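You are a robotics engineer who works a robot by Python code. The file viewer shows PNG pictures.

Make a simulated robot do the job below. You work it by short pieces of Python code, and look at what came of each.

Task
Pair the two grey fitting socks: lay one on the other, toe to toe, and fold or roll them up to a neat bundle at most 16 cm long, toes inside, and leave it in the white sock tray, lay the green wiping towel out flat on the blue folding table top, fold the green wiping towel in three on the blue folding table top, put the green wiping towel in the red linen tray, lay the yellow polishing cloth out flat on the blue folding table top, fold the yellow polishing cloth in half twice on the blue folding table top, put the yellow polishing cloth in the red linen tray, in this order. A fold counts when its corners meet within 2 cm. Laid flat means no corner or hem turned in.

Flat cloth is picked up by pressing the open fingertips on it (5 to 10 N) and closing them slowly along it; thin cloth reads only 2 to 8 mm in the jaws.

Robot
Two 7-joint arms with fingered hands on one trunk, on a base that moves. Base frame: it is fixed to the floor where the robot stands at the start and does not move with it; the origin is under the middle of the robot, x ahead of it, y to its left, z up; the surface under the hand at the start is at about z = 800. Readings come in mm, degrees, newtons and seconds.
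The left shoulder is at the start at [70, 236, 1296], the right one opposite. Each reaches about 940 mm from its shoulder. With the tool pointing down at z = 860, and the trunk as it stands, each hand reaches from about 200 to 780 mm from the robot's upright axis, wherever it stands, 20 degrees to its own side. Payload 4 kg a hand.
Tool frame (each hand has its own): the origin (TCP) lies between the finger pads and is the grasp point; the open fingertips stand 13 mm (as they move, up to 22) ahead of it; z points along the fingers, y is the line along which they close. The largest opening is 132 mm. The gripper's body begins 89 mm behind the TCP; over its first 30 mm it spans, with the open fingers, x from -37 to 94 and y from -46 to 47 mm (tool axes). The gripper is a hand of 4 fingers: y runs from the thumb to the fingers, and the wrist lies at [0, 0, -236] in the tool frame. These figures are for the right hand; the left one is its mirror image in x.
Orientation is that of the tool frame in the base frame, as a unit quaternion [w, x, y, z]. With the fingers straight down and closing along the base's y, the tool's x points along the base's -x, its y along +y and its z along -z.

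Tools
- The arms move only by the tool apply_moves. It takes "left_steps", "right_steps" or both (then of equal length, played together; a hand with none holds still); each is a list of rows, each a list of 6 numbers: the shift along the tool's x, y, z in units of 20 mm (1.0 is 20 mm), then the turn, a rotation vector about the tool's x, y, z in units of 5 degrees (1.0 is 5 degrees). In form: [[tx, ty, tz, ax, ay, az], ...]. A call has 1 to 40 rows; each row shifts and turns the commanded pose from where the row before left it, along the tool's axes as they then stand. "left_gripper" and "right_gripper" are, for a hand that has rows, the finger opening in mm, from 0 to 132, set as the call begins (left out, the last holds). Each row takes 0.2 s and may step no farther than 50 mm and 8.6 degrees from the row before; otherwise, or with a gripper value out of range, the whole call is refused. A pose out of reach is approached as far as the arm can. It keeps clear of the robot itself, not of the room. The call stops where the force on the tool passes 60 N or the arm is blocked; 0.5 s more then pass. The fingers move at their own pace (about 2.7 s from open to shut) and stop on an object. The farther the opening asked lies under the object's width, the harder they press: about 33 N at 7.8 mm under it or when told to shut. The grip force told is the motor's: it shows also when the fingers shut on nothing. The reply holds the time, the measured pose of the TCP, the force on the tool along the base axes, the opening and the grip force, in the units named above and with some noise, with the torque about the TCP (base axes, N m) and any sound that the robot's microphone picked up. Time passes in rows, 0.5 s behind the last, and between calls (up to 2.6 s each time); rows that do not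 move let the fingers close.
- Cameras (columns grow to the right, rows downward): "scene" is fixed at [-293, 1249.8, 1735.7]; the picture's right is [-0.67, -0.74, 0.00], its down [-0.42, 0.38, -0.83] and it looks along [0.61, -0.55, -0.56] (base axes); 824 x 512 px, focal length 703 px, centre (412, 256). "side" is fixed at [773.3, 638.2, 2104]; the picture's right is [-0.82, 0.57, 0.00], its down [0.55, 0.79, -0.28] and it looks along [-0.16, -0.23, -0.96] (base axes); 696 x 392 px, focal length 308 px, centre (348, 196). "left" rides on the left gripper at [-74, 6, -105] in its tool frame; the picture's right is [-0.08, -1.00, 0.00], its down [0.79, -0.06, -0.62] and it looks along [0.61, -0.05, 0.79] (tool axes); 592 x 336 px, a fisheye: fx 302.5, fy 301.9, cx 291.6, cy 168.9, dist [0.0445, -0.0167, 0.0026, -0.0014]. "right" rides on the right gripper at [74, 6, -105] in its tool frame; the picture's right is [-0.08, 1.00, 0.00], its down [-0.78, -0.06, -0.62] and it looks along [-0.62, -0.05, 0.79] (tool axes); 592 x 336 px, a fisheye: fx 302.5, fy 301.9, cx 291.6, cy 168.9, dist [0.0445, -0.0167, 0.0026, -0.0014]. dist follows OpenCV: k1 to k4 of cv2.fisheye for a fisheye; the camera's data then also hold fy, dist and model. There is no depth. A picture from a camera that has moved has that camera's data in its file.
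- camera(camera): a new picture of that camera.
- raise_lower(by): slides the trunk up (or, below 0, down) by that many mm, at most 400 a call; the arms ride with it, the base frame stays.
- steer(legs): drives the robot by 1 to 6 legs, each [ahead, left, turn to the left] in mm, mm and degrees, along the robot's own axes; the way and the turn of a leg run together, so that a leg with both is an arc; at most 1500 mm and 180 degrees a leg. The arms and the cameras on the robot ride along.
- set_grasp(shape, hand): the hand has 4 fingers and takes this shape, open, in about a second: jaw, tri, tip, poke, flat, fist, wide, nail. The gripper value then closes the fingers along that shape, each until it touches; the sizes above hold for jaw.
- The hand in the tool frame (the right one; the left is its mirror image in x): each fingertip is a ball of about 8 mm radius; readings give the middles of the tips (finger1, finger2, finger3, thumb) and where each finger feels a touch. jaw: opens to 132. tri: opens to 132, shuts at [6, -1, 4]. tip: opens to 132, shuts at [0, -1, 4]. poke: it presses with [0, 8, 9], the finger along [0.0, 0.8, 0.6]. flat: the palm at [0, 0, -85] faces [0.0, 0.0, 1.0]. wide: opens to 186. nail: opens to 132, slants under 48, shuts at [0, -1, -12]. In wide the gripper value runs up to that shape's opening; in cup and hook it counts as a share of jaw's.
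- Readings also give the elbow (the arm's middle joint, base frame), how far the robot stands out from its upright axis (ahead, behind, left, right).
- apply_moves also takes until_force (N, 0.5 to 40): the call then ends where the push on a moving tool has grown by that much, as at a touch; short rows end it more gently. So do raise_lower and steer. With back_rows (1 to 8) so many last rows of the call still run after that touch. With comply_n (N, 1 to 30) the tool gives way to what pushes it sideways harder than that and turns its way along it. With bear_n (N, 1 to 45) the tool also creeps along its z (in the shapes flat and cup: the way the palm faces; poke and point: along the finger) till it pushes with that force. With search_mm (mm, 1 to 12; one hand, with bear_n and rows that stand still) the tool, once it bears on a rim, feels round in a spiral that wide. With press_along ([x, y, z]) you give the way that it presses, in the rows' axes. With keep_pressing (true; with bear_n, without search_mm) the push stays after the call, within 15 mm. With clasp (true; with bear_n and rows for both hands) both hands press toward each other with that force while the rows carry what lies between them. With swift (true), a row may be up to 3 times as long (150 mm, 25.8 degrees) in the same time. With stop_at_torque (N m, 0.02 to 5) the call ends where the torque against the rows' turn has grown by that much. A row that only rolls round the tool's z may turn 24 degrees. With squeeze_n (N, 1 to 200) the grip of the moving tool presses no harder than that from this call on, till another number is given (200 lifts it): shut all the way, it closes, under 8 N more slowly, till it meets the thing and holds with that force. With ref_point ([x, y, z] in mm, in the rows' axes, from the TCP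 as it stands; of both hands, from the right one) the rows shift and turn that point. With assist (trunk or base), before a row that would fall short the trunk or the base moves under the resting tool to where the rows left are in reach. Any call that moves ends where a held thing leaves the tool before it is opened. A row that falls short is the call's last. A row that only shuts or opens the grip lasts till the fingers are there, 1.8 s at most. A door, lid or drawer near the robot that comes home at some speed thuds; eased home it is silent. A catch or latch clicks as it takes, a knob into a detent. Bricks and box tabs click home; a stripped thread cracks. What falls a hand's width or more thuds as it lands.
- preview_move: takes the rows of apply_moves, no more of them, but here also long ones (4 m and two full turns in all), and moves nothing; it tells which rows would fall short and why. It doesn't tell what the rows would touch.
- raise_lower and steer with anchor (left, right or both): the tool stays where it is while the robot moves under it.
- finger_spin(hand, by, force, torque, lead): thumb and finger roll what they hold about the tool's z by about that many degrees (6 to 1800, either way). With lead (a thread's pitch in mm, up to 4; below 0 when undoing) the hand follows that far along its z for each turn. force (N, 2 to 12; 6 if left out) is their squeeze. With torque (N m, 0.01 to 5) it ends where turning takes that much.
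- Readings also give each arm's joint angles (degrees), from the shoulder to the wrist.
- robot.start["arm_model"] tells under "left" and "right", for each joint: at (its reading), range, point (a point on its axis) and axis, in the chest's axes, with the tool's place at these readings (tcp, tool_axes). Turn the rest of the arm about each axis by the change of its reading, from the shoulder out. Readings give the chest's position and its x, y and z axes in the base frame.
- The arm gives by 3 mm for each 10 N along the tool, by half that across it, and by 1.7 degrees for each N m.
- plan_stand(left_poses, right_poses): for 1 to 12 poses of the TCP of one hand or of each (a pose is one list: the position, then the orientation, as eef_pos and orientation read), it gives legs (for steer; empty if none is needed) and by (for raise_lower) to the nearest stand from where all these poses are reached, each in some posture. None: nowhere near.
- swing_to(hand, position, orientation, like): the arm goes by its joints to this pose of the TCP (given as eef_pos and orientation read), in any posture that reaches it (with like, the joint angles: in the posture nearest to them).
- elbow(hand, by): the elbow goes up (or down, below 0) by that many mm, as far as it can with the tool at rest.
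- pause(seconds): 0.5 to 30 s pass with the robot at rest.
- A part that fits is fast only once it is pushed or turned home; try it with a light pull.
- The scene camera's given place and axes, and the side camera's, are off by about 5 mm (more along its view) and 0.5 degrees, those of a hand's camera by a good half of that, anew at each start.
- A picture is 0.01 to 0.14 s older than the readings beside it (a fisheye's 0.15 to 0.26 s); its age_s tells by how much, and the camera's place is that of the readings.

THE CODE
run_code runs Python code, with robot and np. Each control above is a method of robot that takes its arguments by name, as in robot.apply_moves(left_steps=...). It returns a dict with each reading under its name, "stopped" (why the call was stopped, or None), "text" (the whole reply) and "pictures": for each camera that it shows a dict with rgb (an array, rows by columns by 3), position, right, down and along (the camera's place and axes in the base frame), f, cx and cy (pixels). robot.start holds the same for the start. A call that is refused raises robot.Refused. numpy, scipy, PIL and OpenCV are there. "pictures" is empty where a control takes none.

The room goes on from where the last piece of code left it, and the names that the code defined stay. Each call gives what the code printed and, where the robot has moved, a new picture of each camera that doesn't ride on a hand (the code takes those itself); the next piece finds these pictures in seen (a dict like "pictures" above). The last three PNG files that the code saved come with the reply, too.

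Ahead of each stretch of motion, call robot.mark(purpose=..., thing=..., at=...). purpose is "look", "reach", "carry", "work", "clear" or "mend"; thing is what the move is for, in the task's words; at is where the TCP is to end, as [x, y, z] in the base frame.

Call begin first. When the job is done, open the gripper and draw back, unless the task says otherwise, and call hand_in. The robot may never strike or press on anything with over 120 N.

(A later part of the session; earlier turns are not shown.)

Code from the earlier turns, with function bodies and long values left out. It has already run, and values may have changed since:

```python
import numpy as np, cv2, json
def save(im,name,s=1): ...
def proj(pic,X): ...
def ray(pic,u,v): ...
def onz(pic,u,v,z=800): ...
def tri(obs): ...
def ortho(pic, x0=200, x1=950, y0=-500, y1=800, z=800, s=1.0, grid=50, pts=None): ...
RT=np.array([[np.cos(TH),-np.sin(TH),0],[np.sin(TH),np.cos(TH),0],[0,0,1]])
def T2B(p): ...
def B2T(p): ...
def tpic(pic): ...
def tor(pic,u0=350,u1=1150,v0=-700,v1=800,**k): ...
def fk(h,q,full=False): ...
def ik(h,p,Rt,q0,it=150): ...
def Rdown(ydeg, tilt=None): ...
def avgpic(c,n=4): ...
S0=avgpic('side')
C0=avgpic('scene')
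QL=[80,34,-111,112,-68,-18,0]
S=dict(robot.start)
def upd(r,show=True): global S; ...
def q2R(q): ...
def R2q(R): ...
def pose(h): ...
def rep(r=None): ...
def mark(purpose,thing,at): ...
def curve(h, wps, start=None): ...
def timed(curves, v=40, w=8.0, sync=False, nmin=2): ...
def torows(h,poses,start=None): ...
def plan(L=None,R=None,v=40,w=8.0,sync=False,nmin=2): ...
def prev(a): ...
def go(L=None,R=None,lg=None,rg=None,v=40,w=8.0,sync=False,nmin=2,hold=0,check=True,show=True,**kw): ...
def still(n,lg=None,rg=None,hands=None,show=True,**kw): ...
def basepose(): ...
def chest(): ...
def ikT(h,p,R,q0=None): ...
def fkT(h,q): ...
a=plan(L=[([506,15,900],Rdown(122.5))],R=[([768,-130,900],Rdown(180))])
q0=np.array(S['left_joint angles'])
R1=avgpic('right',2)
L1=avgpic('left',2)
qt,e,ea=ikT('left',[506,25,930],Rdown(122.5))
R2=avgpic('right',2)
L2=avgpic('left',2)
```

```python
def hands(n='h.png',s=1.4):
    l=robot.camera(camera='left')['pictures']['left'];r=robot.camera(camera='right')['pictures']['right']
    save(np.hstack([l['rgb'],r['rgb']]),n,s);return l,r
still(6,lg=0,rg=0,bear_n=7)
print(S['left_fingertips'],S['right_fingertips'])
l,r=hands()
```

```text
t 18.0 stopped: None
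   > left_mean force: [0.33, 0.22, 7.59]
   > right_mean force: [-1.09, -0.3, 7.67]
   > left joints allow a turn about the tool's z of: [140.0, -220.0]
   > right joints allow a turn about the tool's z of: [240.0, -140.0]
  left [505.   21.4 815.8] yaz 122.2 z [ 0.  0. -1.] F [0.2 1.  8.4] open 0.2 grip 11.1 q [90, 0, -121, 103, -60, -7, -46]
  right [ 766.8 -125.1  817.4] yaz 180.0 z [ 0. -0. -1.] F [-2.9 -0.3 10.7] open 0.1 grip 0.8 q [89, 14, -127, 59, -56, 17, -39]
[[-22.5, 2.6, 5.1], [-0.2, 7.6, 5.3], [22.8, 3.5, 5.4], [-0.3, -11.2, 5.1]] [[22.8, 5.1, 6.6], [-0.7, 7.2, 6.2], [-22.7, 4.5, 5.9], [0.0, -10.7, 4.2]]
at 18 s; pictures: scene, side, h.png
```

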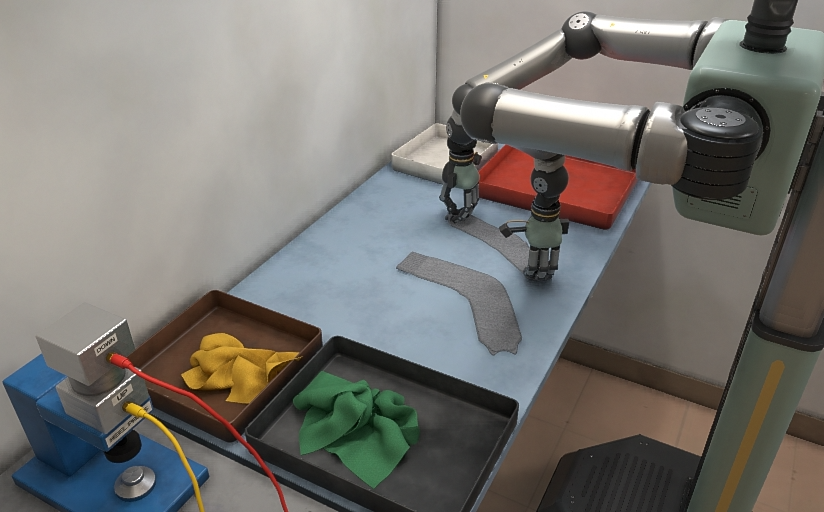

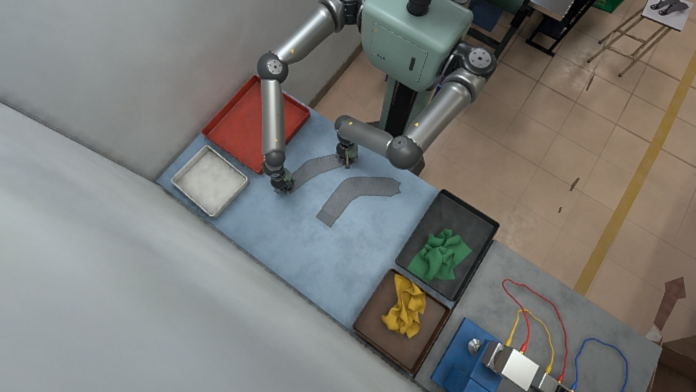

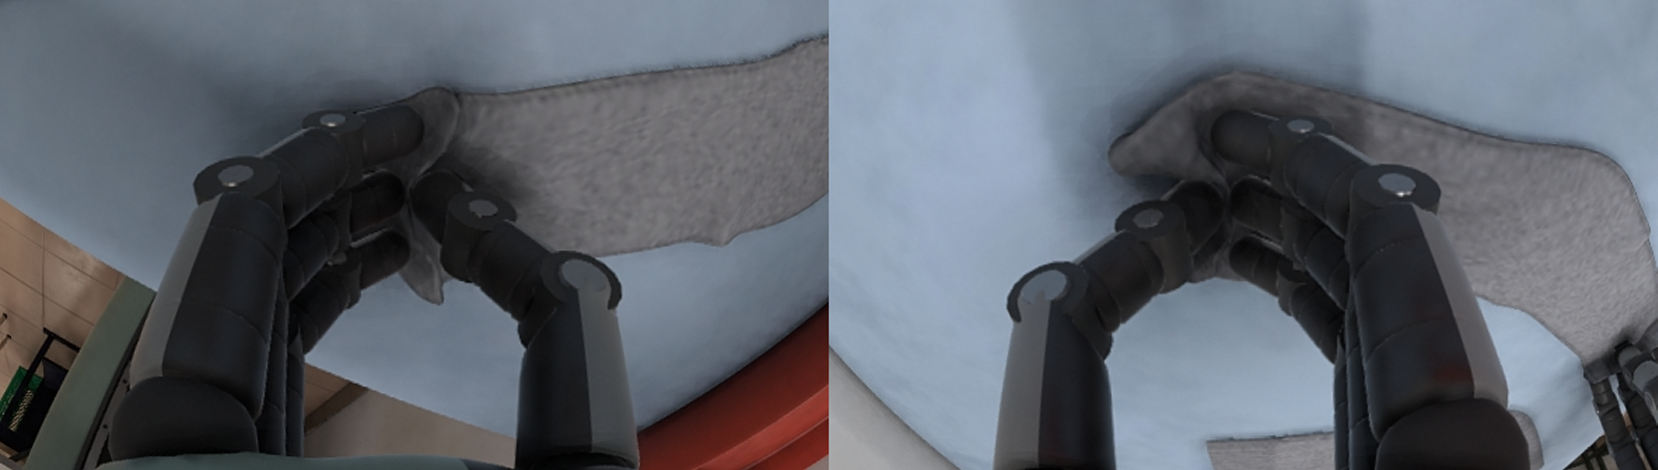

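```python
d=np.array([np.cos(np.radians(122.5)),np.sin(np.radians(122.5)),0])
pL=np.array([505,21,0])-14*d;pR=np.array([754,-127,0])
sh=np.array([0,230,0]);Z=lambda z:np.array([0,0,z])
mark('carry','grey fitting sock',pL+sh+Z(870))
go(L=[pL+Z(865),pL+0.3*sh+Z(915),pL+0.7*sh+Z(905)],R=[pR+Z(865),pR+0.3*sh+Z(915),pR+0.7*sh+Z(905)],v=22,sync=True)
l,r=hands()
```

```text
t 22.3 stopped: None
   > left joints allow a turn about the tool's z of: [120.0, -220.0]
   > right joints allow a turn about the tool's z of: [210.0, -160.0]
  left [509.9 169.5 903.2] yaz 122.3 z [-0.  0. -1.] F [ 1.2  0.6 -0.5] open 0.2 grip 33.5 q [102, 27, -121, 126, -63, -5, -53]
  right [754.1  31.9 902.8] yaz 180.2 z [-0.   -0.01 -1.  ] F [-1.4  0.5  0.3] open 0.1 grip 32.7 q [95, -2, -120, 57, -67, 19, -29]
at 23 s; pictures: scene, side, h.png
```

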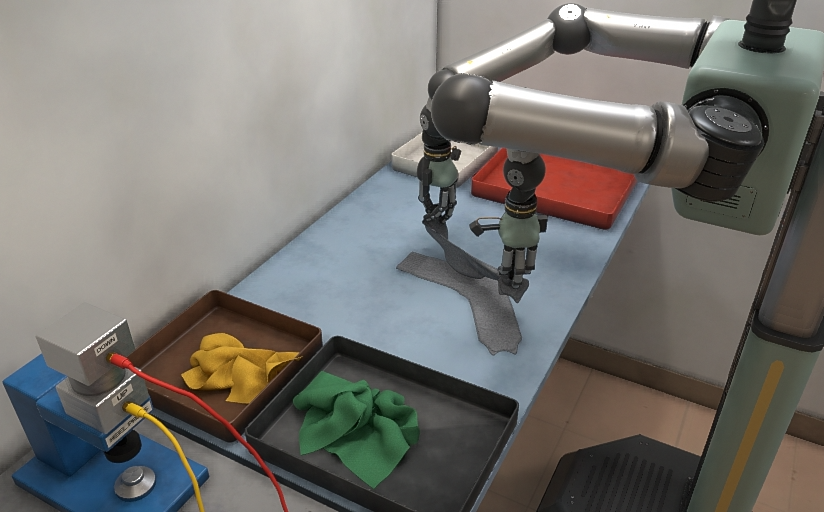

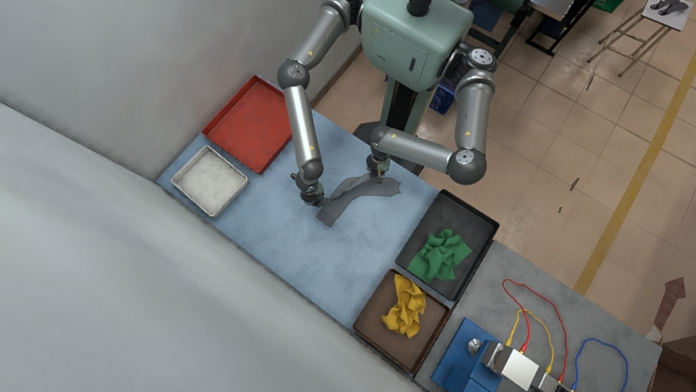

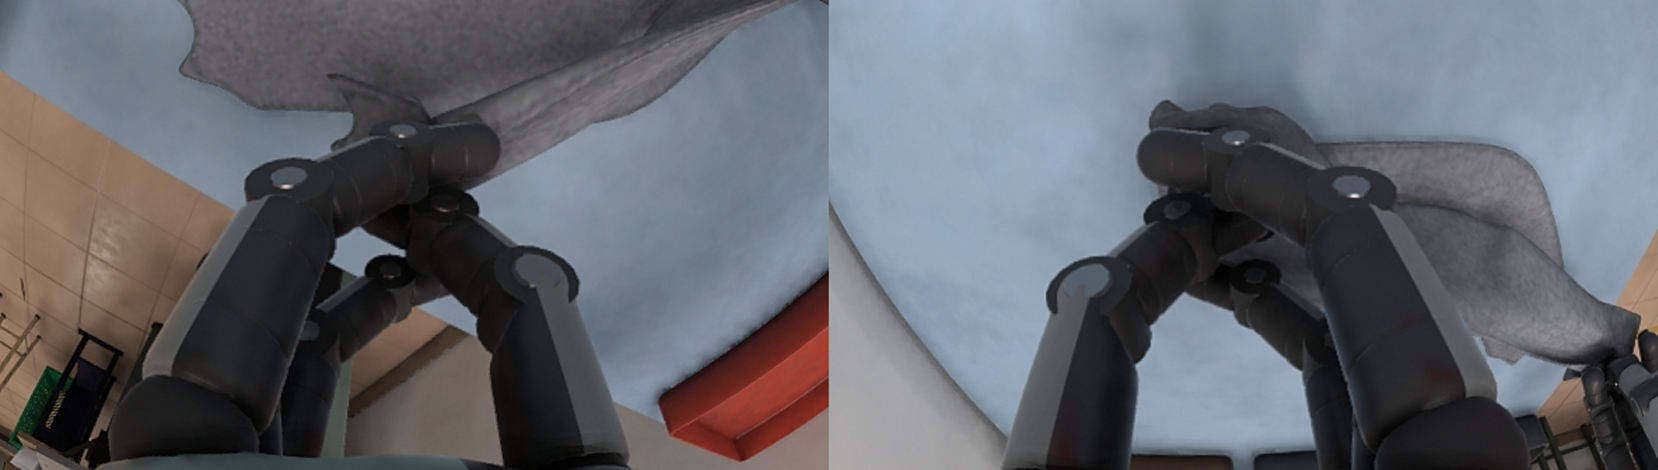

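```python
def crop(pic,u0,v0,u1,v1,s): return cv2.resize(np.ascontiguousarray(pic['rgb'][v0:v1,u0:u1]),None,fx=s,fy=s,interpolation=cv2.INTER_CUBIC)
C=avgpic('scene');Sd=avgpic('side')
save(crop(C,380,190,580,370,5),'a.png');save(crop(Sd,280,140,420,240,8),'b.png');save(r['rgb'],'c.png',2)
```

```text
at 23 s; pictures: a.png, b.png, c.png
```

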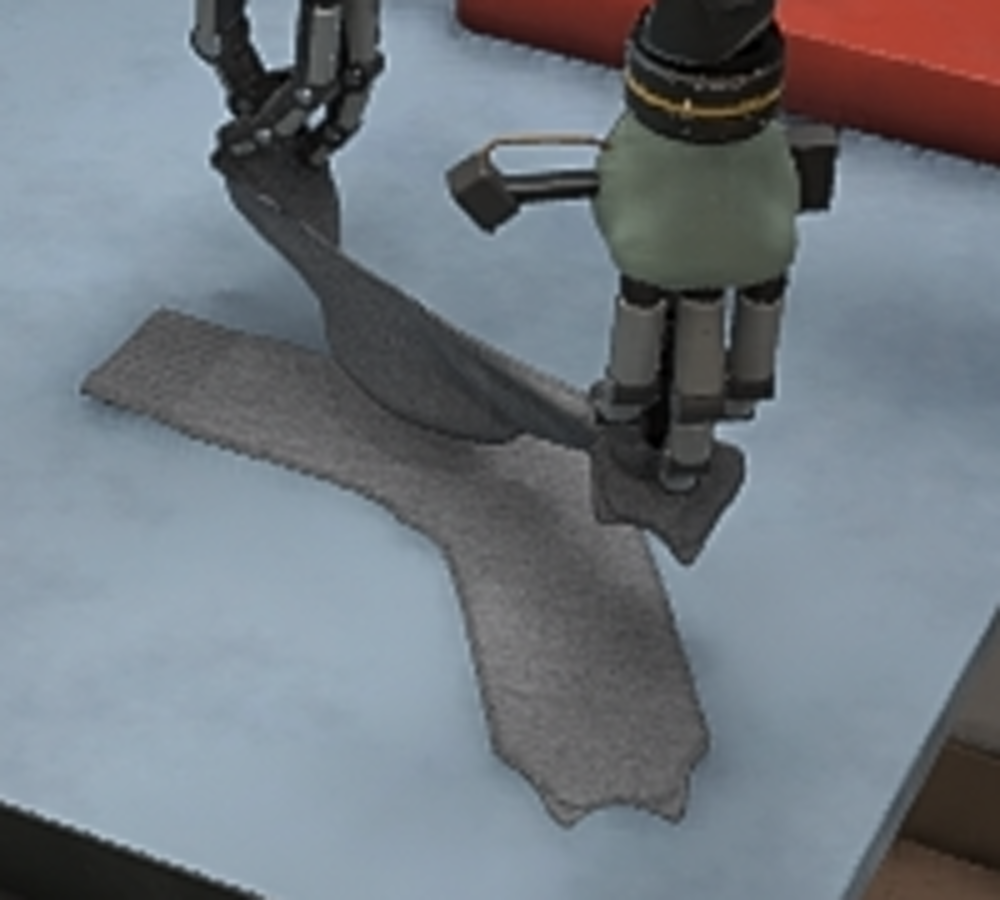

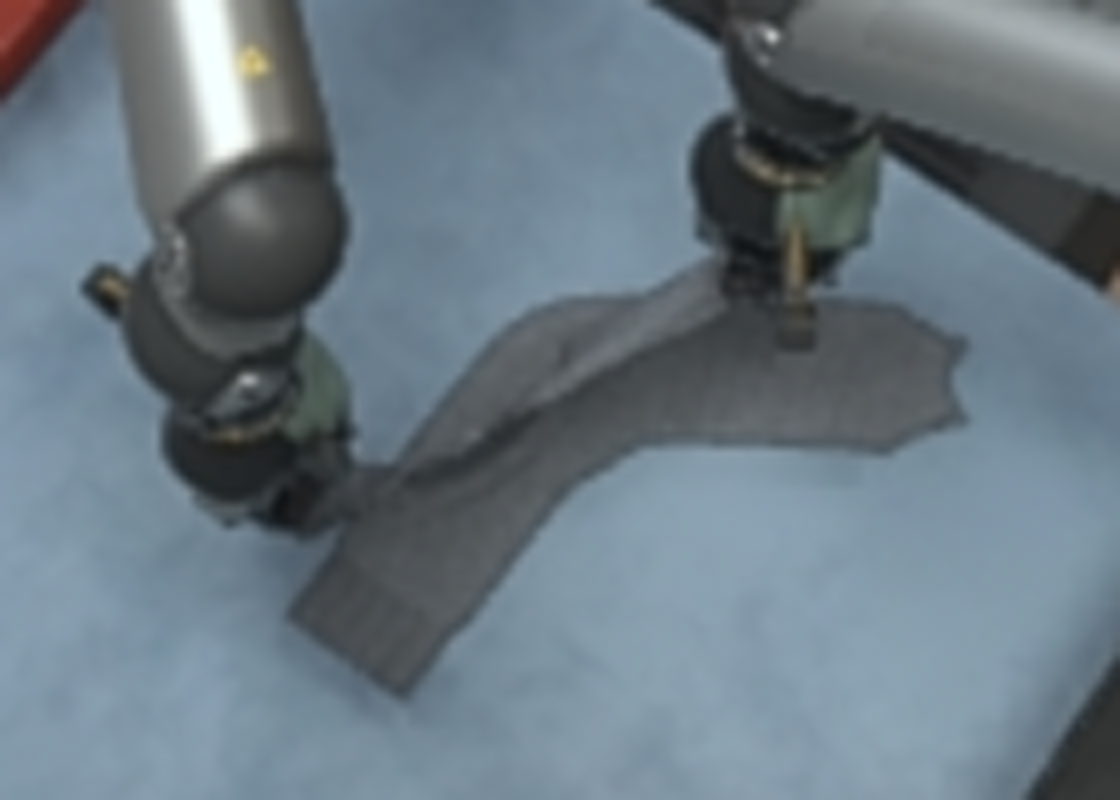

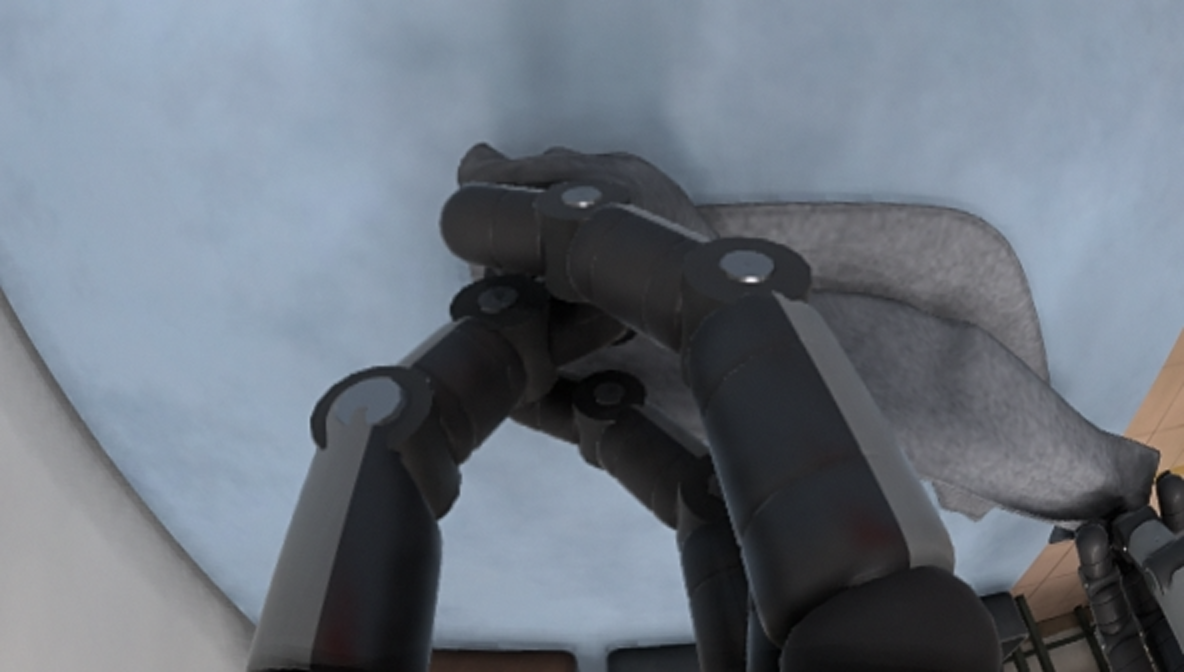

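```python
pl,_=pose('left');pr,_=pose('right')
e=(pr-pl);e[2]=0;e/=np.linalg.norm(e);nrm=np.array([-e[1],e[0],0]);print(e,nrm)
Ct=tpic(C)
def onplane(pic,u,v,p,n):
    d=ray(pic,u,v);o=pic['position'];return o+d*((np.array(p)-o)@n)/(d@n)
for px in [(330,350),(360,395),(420,430),(470,441),(510,440),(400,290),(500,350)]:
    print(px,np.round(onplane(Ct,380+px[0]/5-.5,190+px[1]/5-.5,pl,nrm)))
print(proj(Ct,pl-Z(5)),proj(Ct,pr-Z(5)))
```

```text
[ 0.87116936 -0.49098263  0.        ] [0.49098263 0.87116936 0.        ]
(330, 350) [712.  56. 811.]
(360, 395) [690.  68. 801.]
(420, 430) [650.  90. 809.]
(470, 441) [619. 108. 825.]
(510, 440) [595. 122. 842.]
(400, 290) [667.  81. 873.]
(500, 350) [604. 116. 883.]
[512.52373596 279.01272555] [434.43751457 218.27201033]
at 23 s; pictures: none, as the robot has not moved
```

```python
fL=pL+sh;fR=pR+sh
prof=[(-115,903),(-92,874),(-45,846),(0,826)]
mark('carry','grey fitting sock',fL+Z(826))
go(L=[fL+a*nrm+Z(z) for a,z in prof],R=[fR+a*nrm+Z(z) for a,z in prof],v=14,sync=True)
l,r=hands()
C=avgpic('scene',2);Sd=avgpic('side',2)
save(crop(C,380,190,580,370,5),'a.png');save(crop(Sd,280,140,420,240,8),'b.png')
```

```text
t 27.0 stopped: None
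   > left joints allow a turn about the tool's z of: [100.0, -240.0]
   > right joints allow a turn about the tool's z of: [210.0, -160.0]
  left [514.9 239.2 822.9] yaz 122.3 z [-0. -0. -1.] F [ 0.6  0.1 -0.5] open 0.2 grip 32.8 q [93, 37, -126, 121, -58, -15, -69]
  right [755.3 103.9 825.9] yaz 180.2 z [-0.   -0.01 -1.  ] F [-0.6 -0.1  1.1] open 0.1 grip 32.6 q [82, -21, -133, 27, -62, 31, -31]
at 27 s; pictures: scene, side, h.png, a.png, b.png
```

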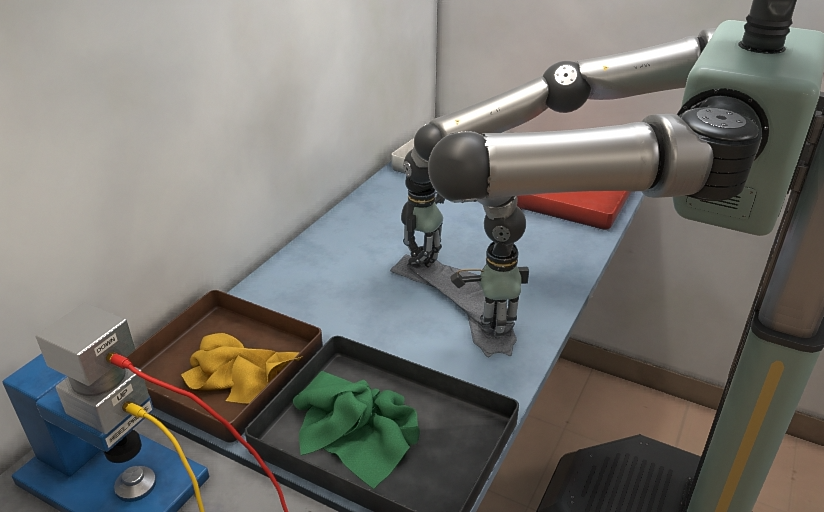

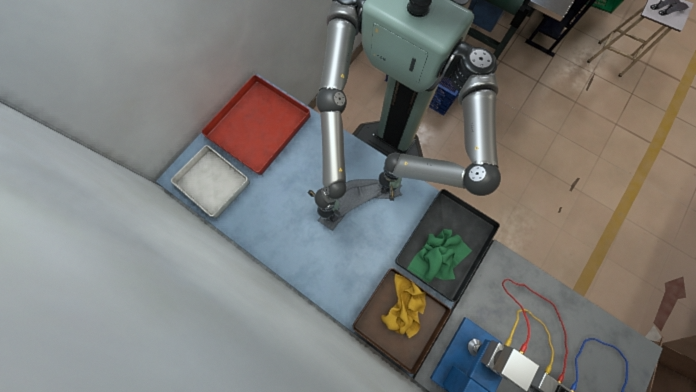

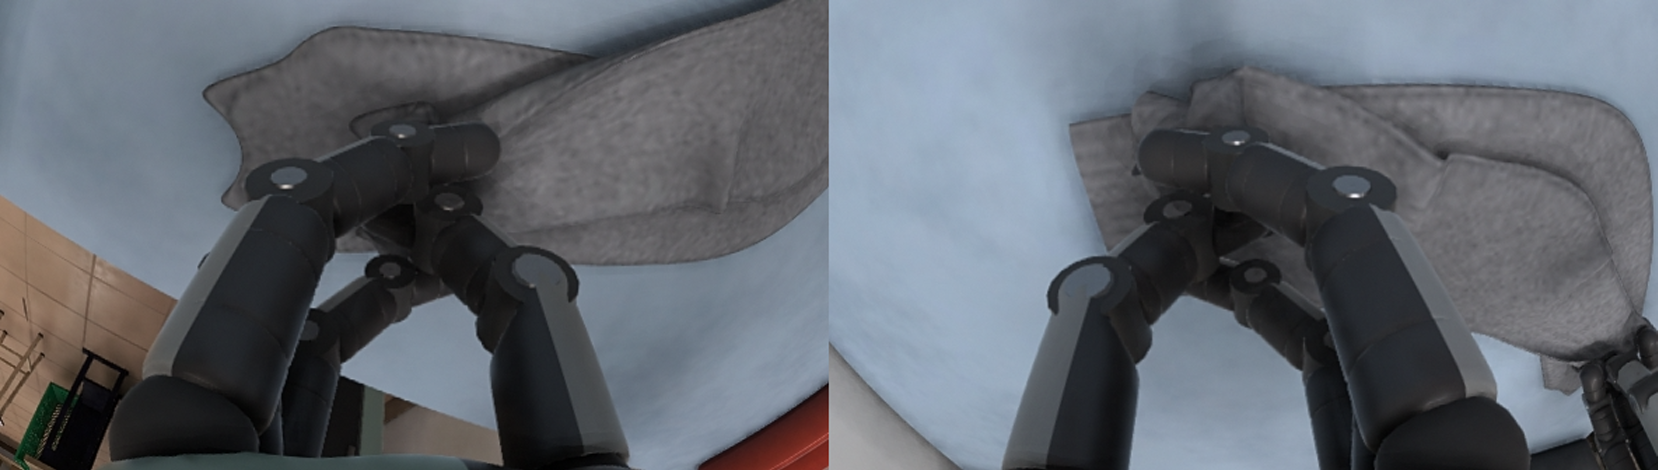

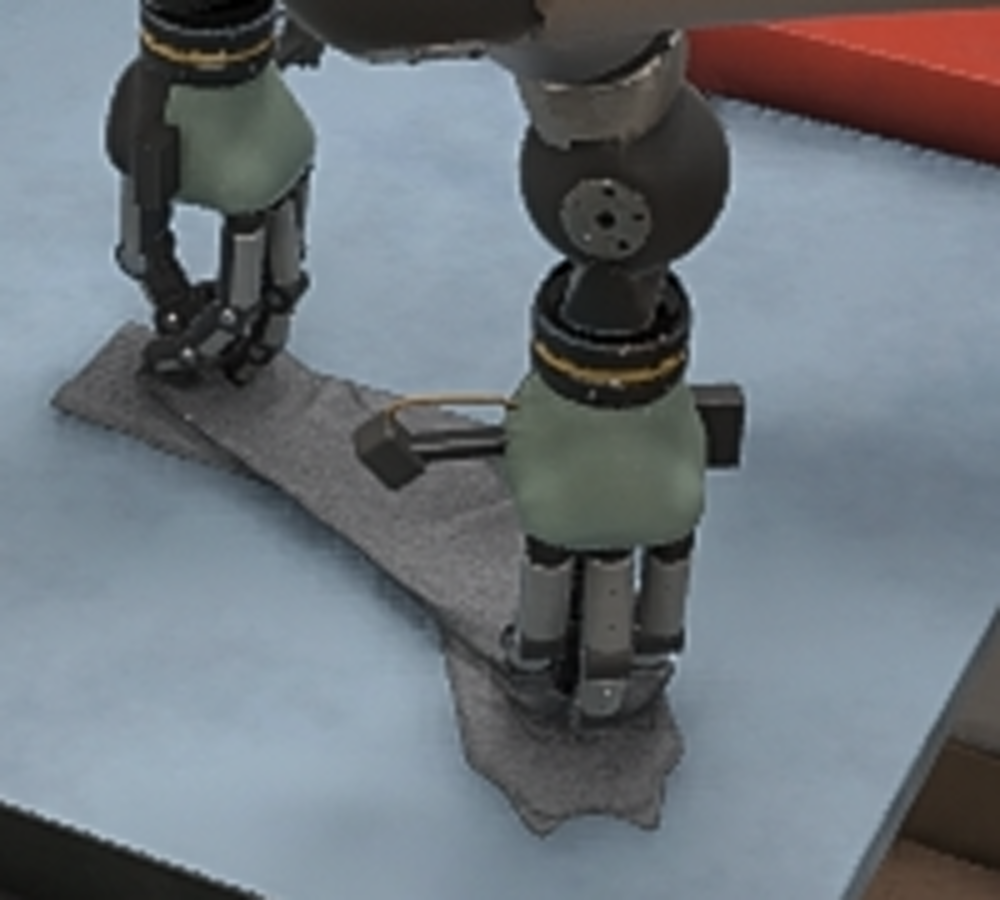

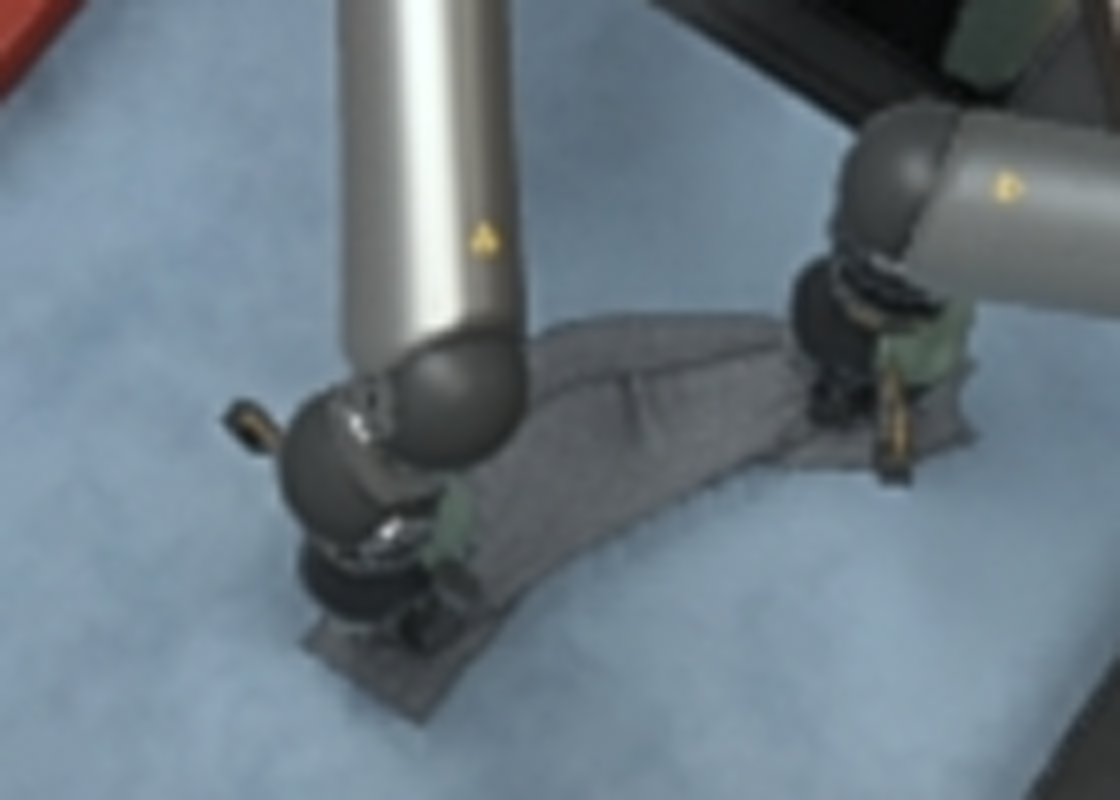

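```python
k=dict(u0=430,u1=850,v0=0,v1=350,s=2.2,z=804)
save(np.hstack([tor(Sd,**k),tor(S0,**k)]),'a.png');save(np.hstack([tor(l,**k),tor(r,**k)]),'b.png');save(np.hstack([tor(C,**k),tor(C0,**k)]),'c.png')
print(S['left_fingertips'],S['right_fingertips'])
```

```text
[[-22.5, -15.2, -3.4], [-0.5, 19.8, 9.5], [23.1, -16.0, -2.8], [0.0, 7.2, -0.1]] [[22.7, -14.8, -3.5], [0.0, 16.9, 9.6], [-22.9, -13.1, -0.9], [0.0, 4.3, 0.0]]
at 27 s; pictures: a.png, b.png, c.png
```

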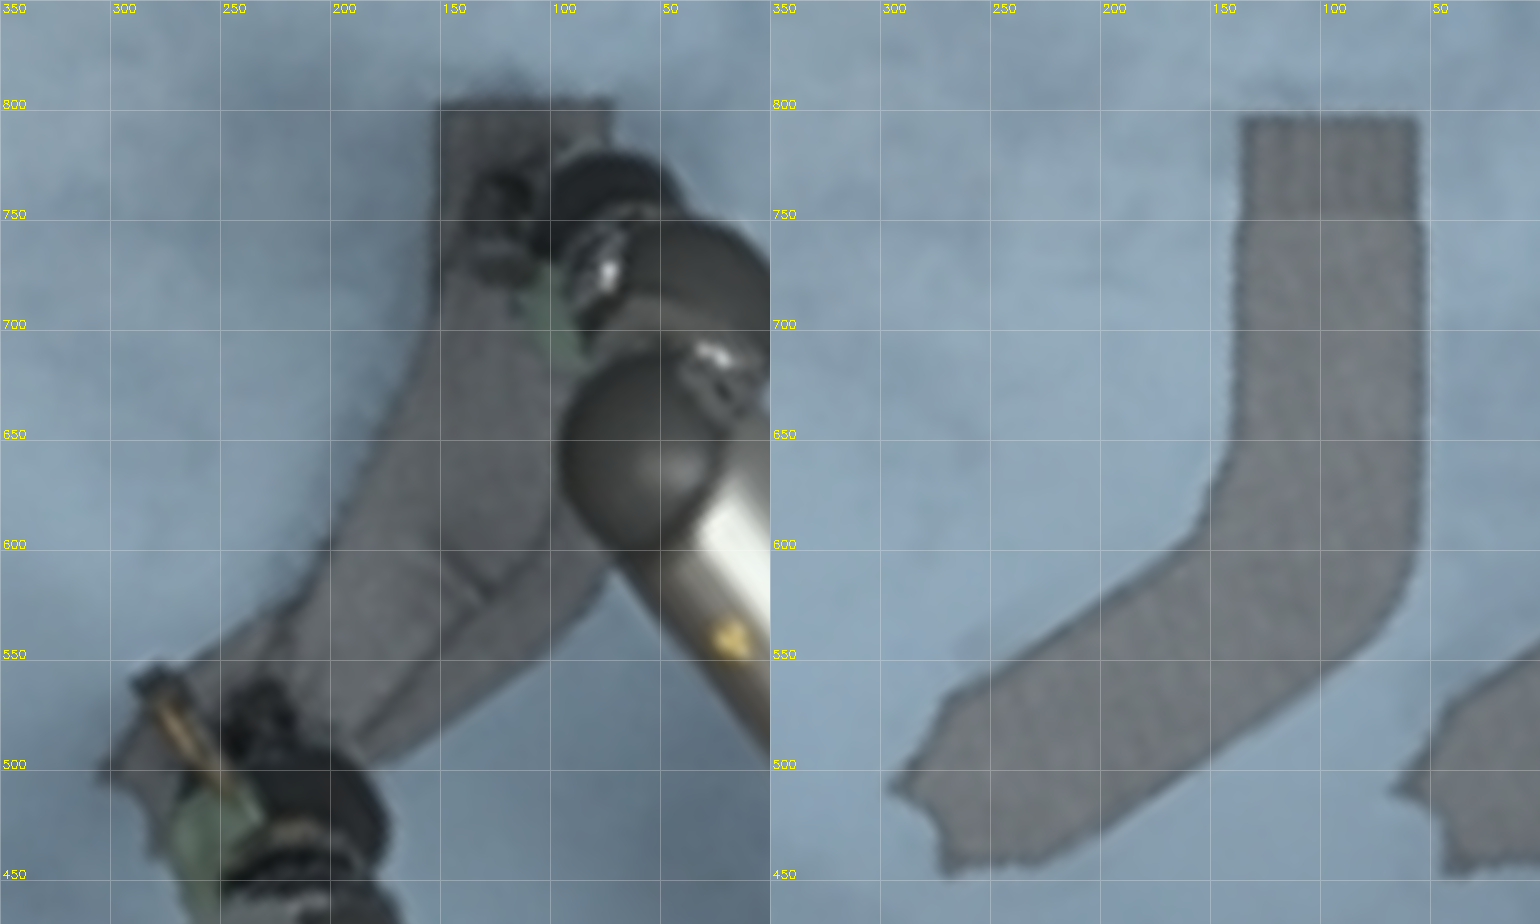

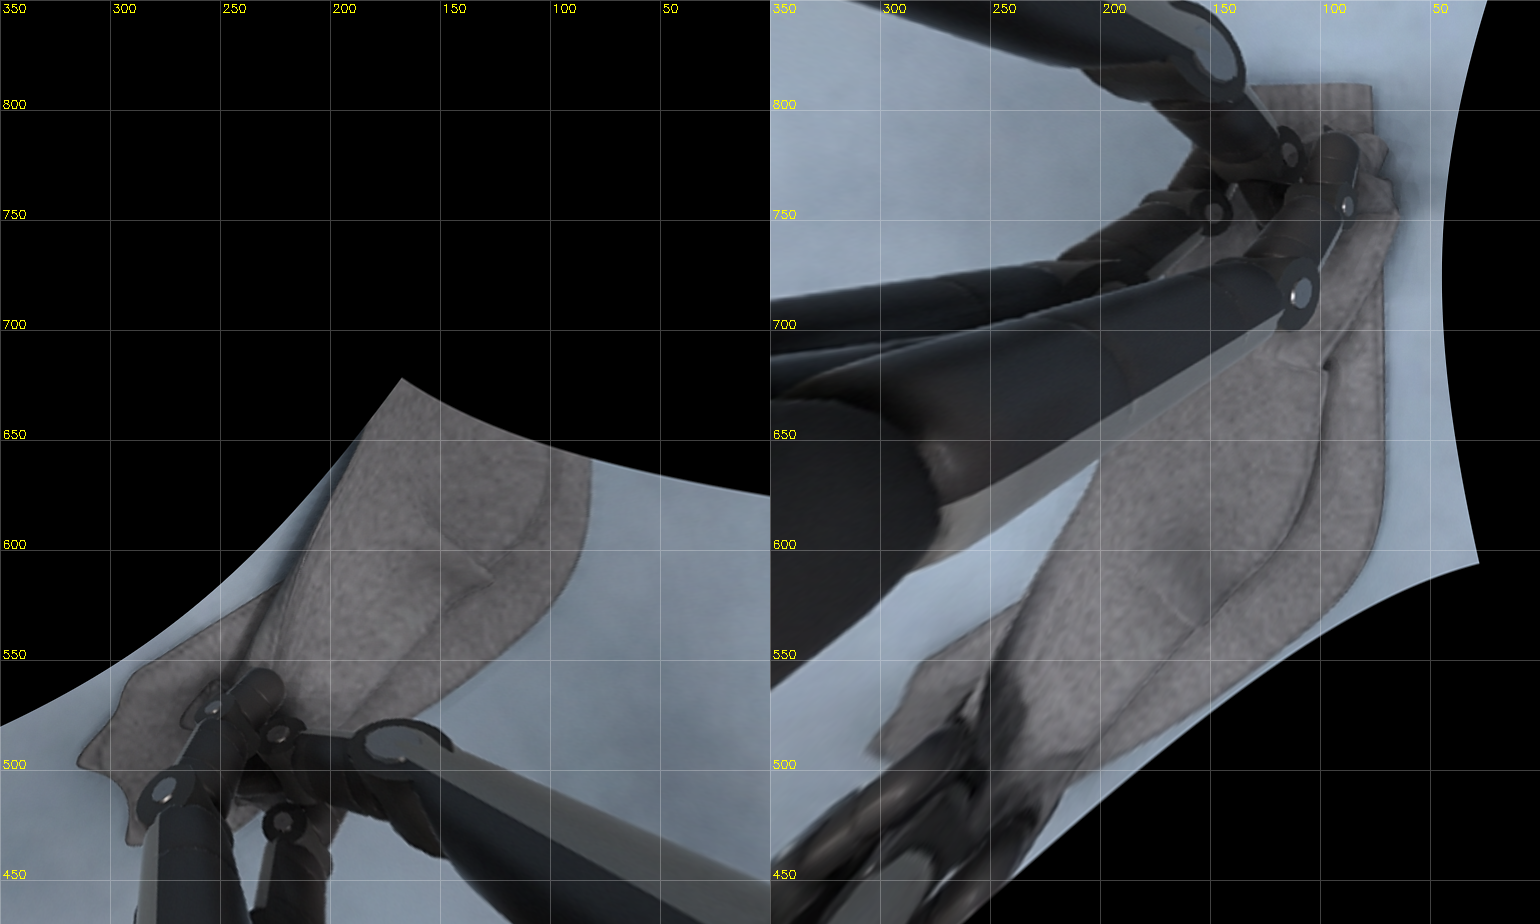

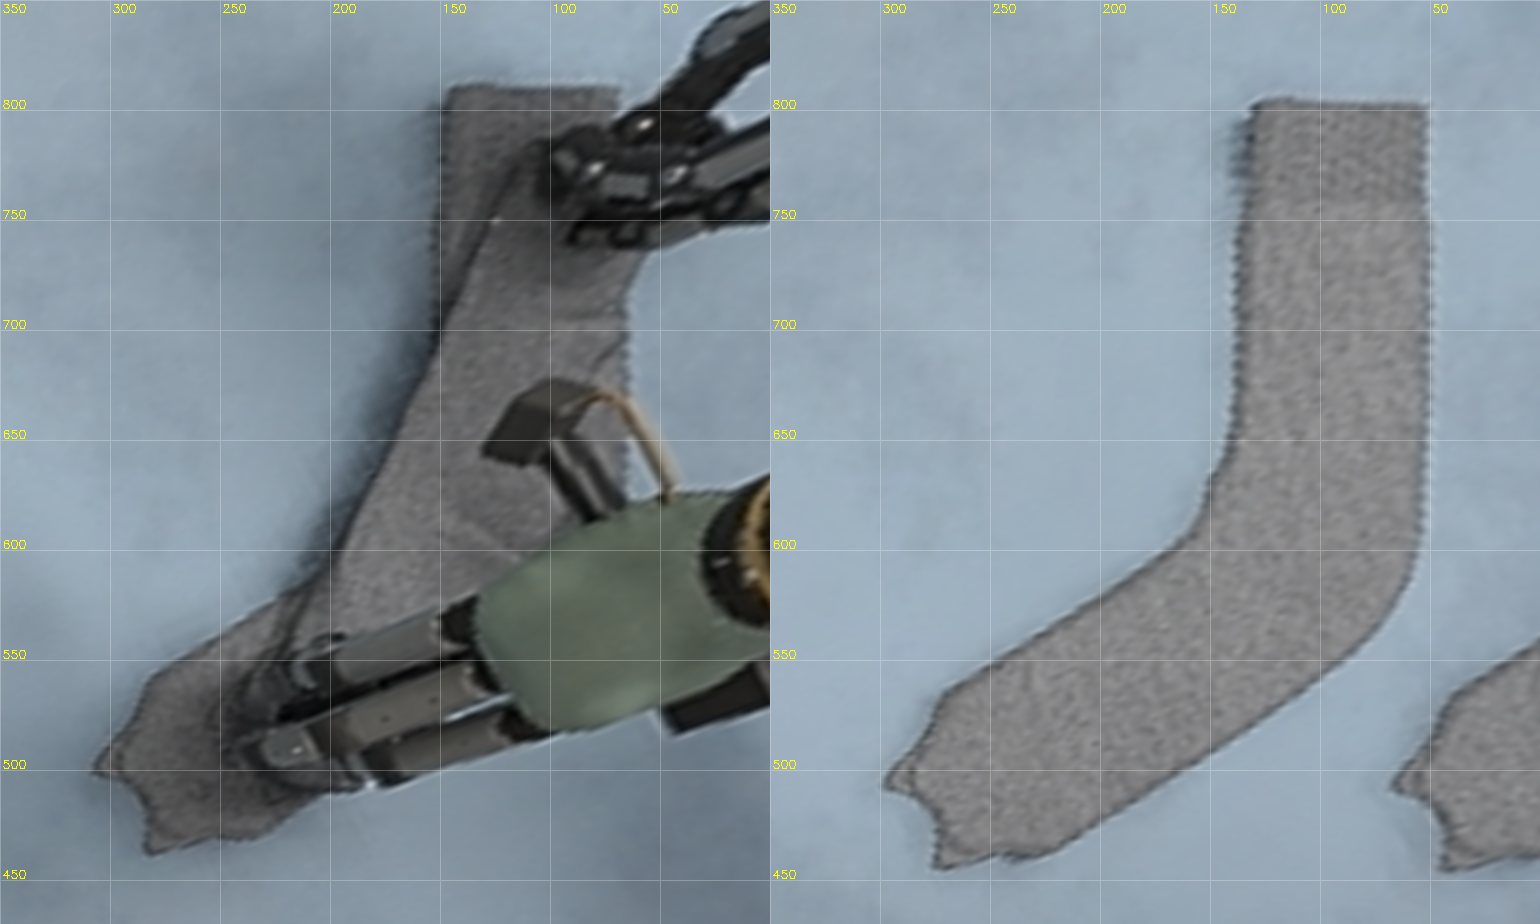

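```python
fL=np.array([531,237,0.]);fR=np.array([754,117,0.])
e=(fR-fL)/np.linalg.norm(fR-fL);nrm=np.array([-e[1],e[0],0])
mark('mend','grey fitting sock',fL-110*nrm+Z(925))
prof=[(-30,870),(-70,910),(-112,925)]
go(L=[fL+a*nrm+Z(z) for a,z in prof],R=[fR+a*nrm+Z(z) for a,z in prof],v=16,sync=True)
l,r=hands()
C=avgpic('scene',2);Sd=avgpic('side',2)
save(crop(C,380,190,580,370,5),'a.png');save(crop(Sd,280,140,420,240,8),'b.png')
```

```text
t 30.4 stopped: None
   > left joints allow a turn about the tool's z of: [130.0, -210.0]
   > right joints allow a turn about the tool's z of: [200.0, -170.0]
  left [476.2 139.2 927.8] yaz 122.3 z [-0.  0. -1.] F [ 0.   0.4 -0.2] open 0.2 grip 32.2 q [101, 23, -114, 131, -69, -5, -42]
  right [698.6  16.8 923.9] yaz 180.2 z [-0.   -0.01 -1.  ] F [-0.6  0.6  0.1] open 0.1 grip 33.1 q [97, 8, -113, 78, -70, 11, -20]
at 31 s; pictures: scene, side, h.png, a.png, b.png
```

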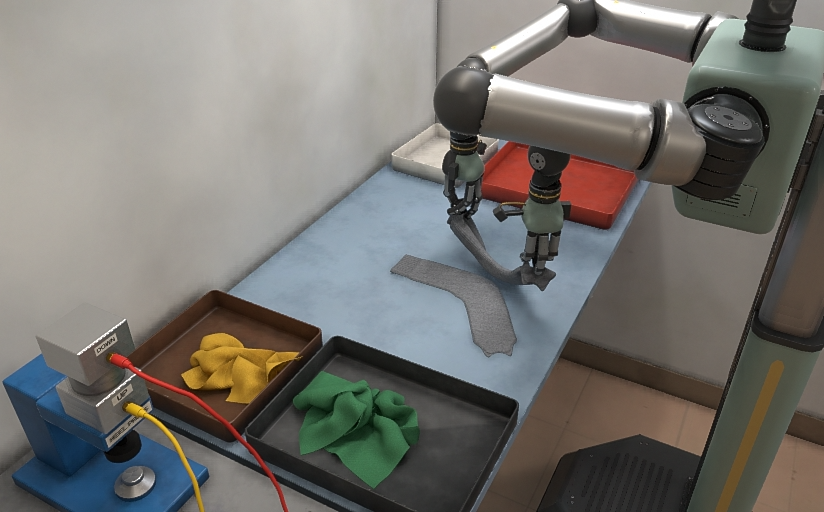

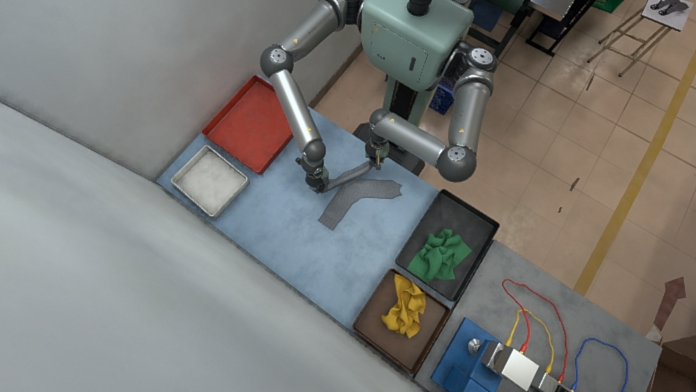

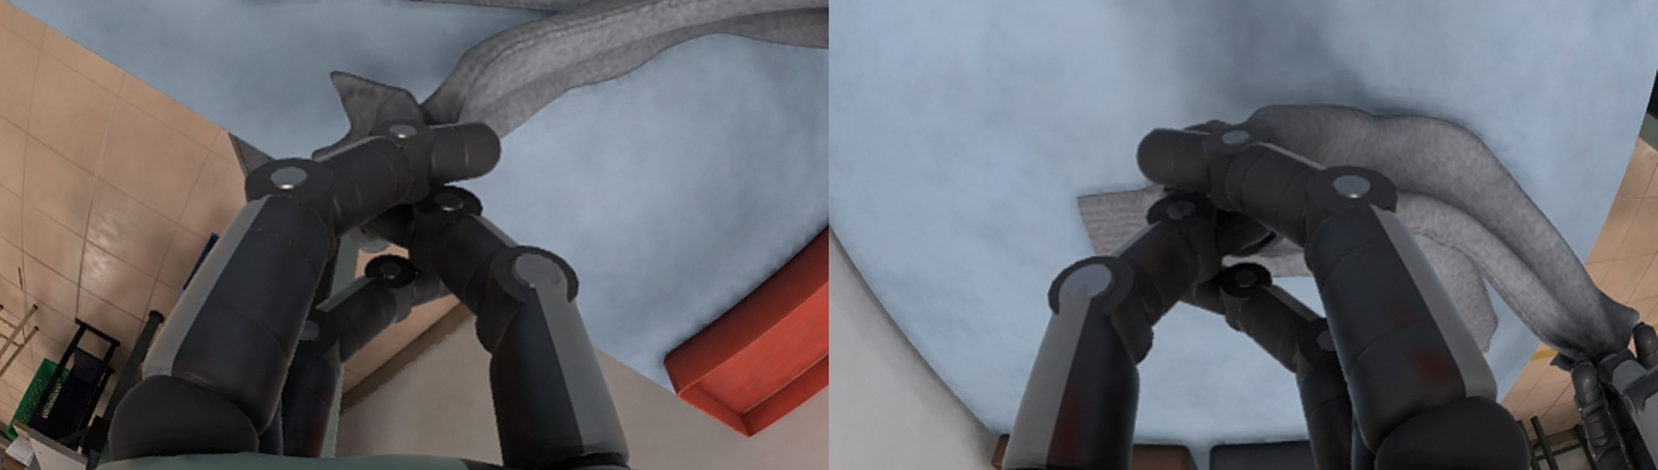

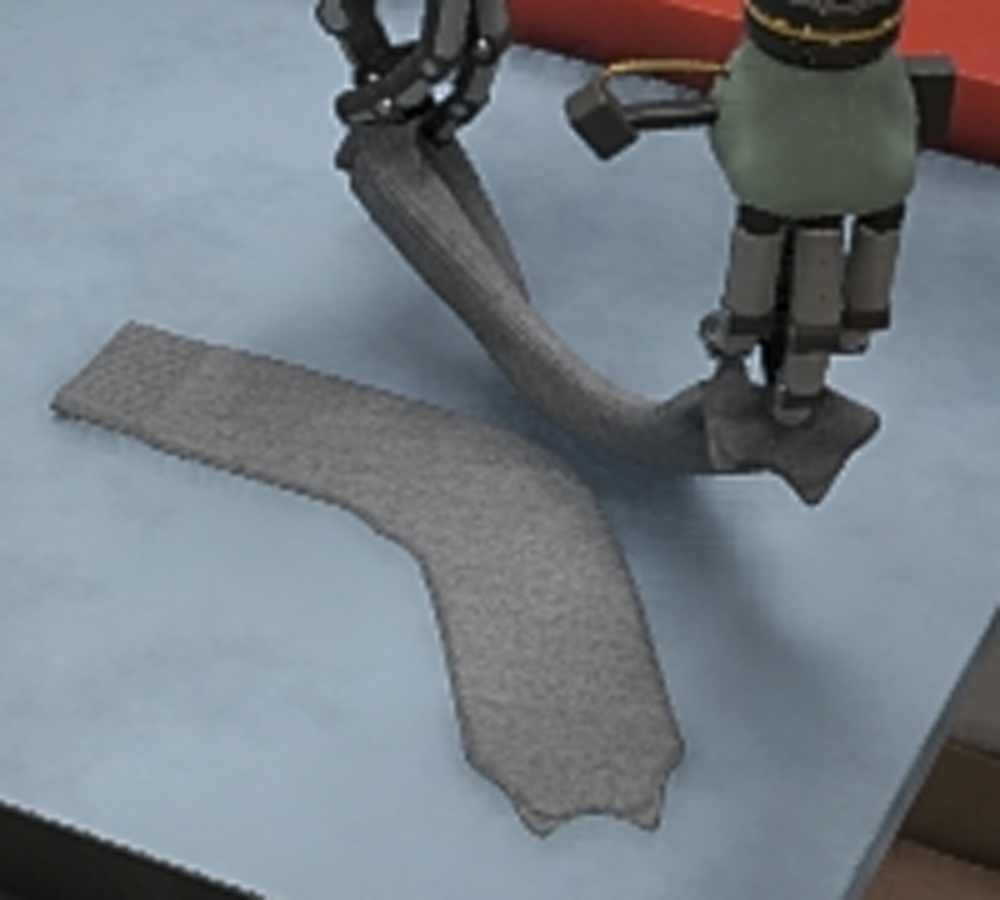

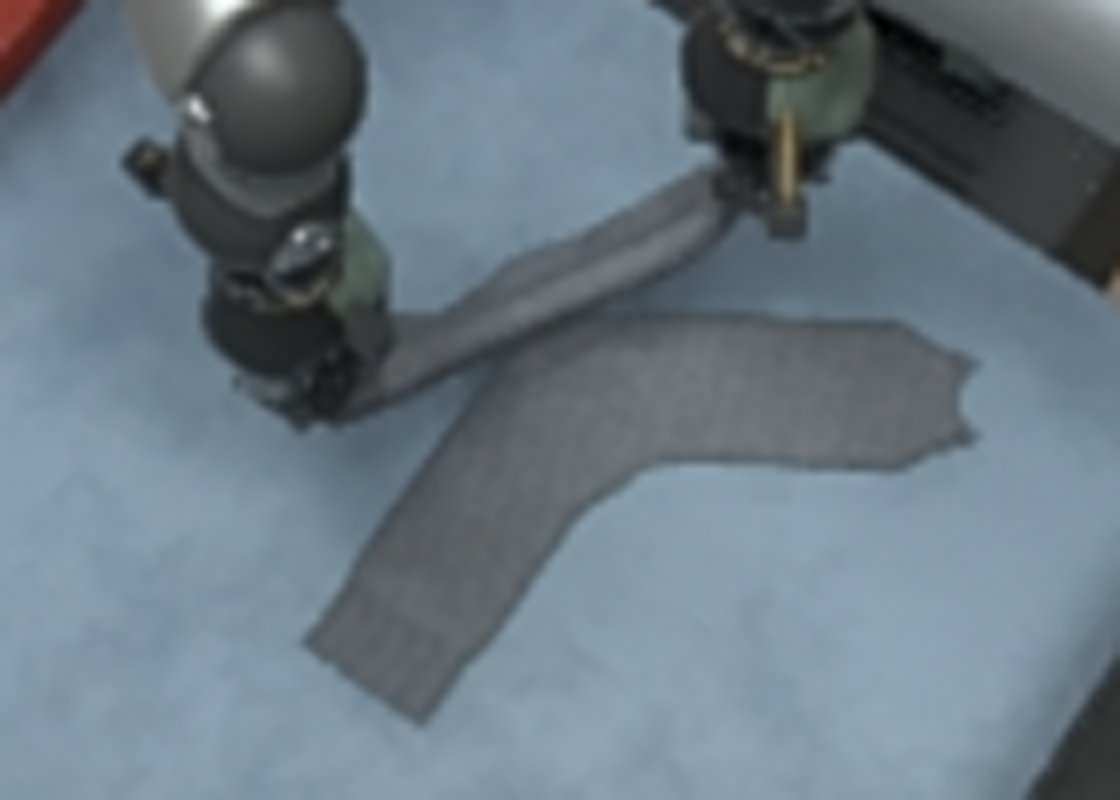

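```python
def shifted(pic,d):
    q=dict(pic);q['position']=pic['position']+T2B(d);return q
Sd2=shifted(Sd,[6,8,0])
for obs in [[(Sd2,280+515/8-.5,140+258/8-.5),(r,(1465-829)/1.4,122/1.4)],[(Sd2,280+515/8-.5,140+258/8-.5),(l,730/1.4,35/1.4)],[(l,730/1.4,35/1.4),(r,(1465-829)/1.4,122/1.4)]]:
    X,er=tri(obs);print(np.round(B2T(X)),np.round(er,1))
k=dict(u0=430,u1=850,v0=0,v1=350,s=2.2,z=803)
save(np.hstack([tor(Sd2,**k),tor(r,**k)]),'a.png')
save(np.vstack([l['rgb'],r['rgb']]),'b.png',2)
```

```text
[561.  43. 797.] [0.8 0.8]
[595.  72. 892.] [7.8 7.8]
[605.  32. 847.] [18.6 18.6]
at 31 s; pictures: a.png, b.png
```

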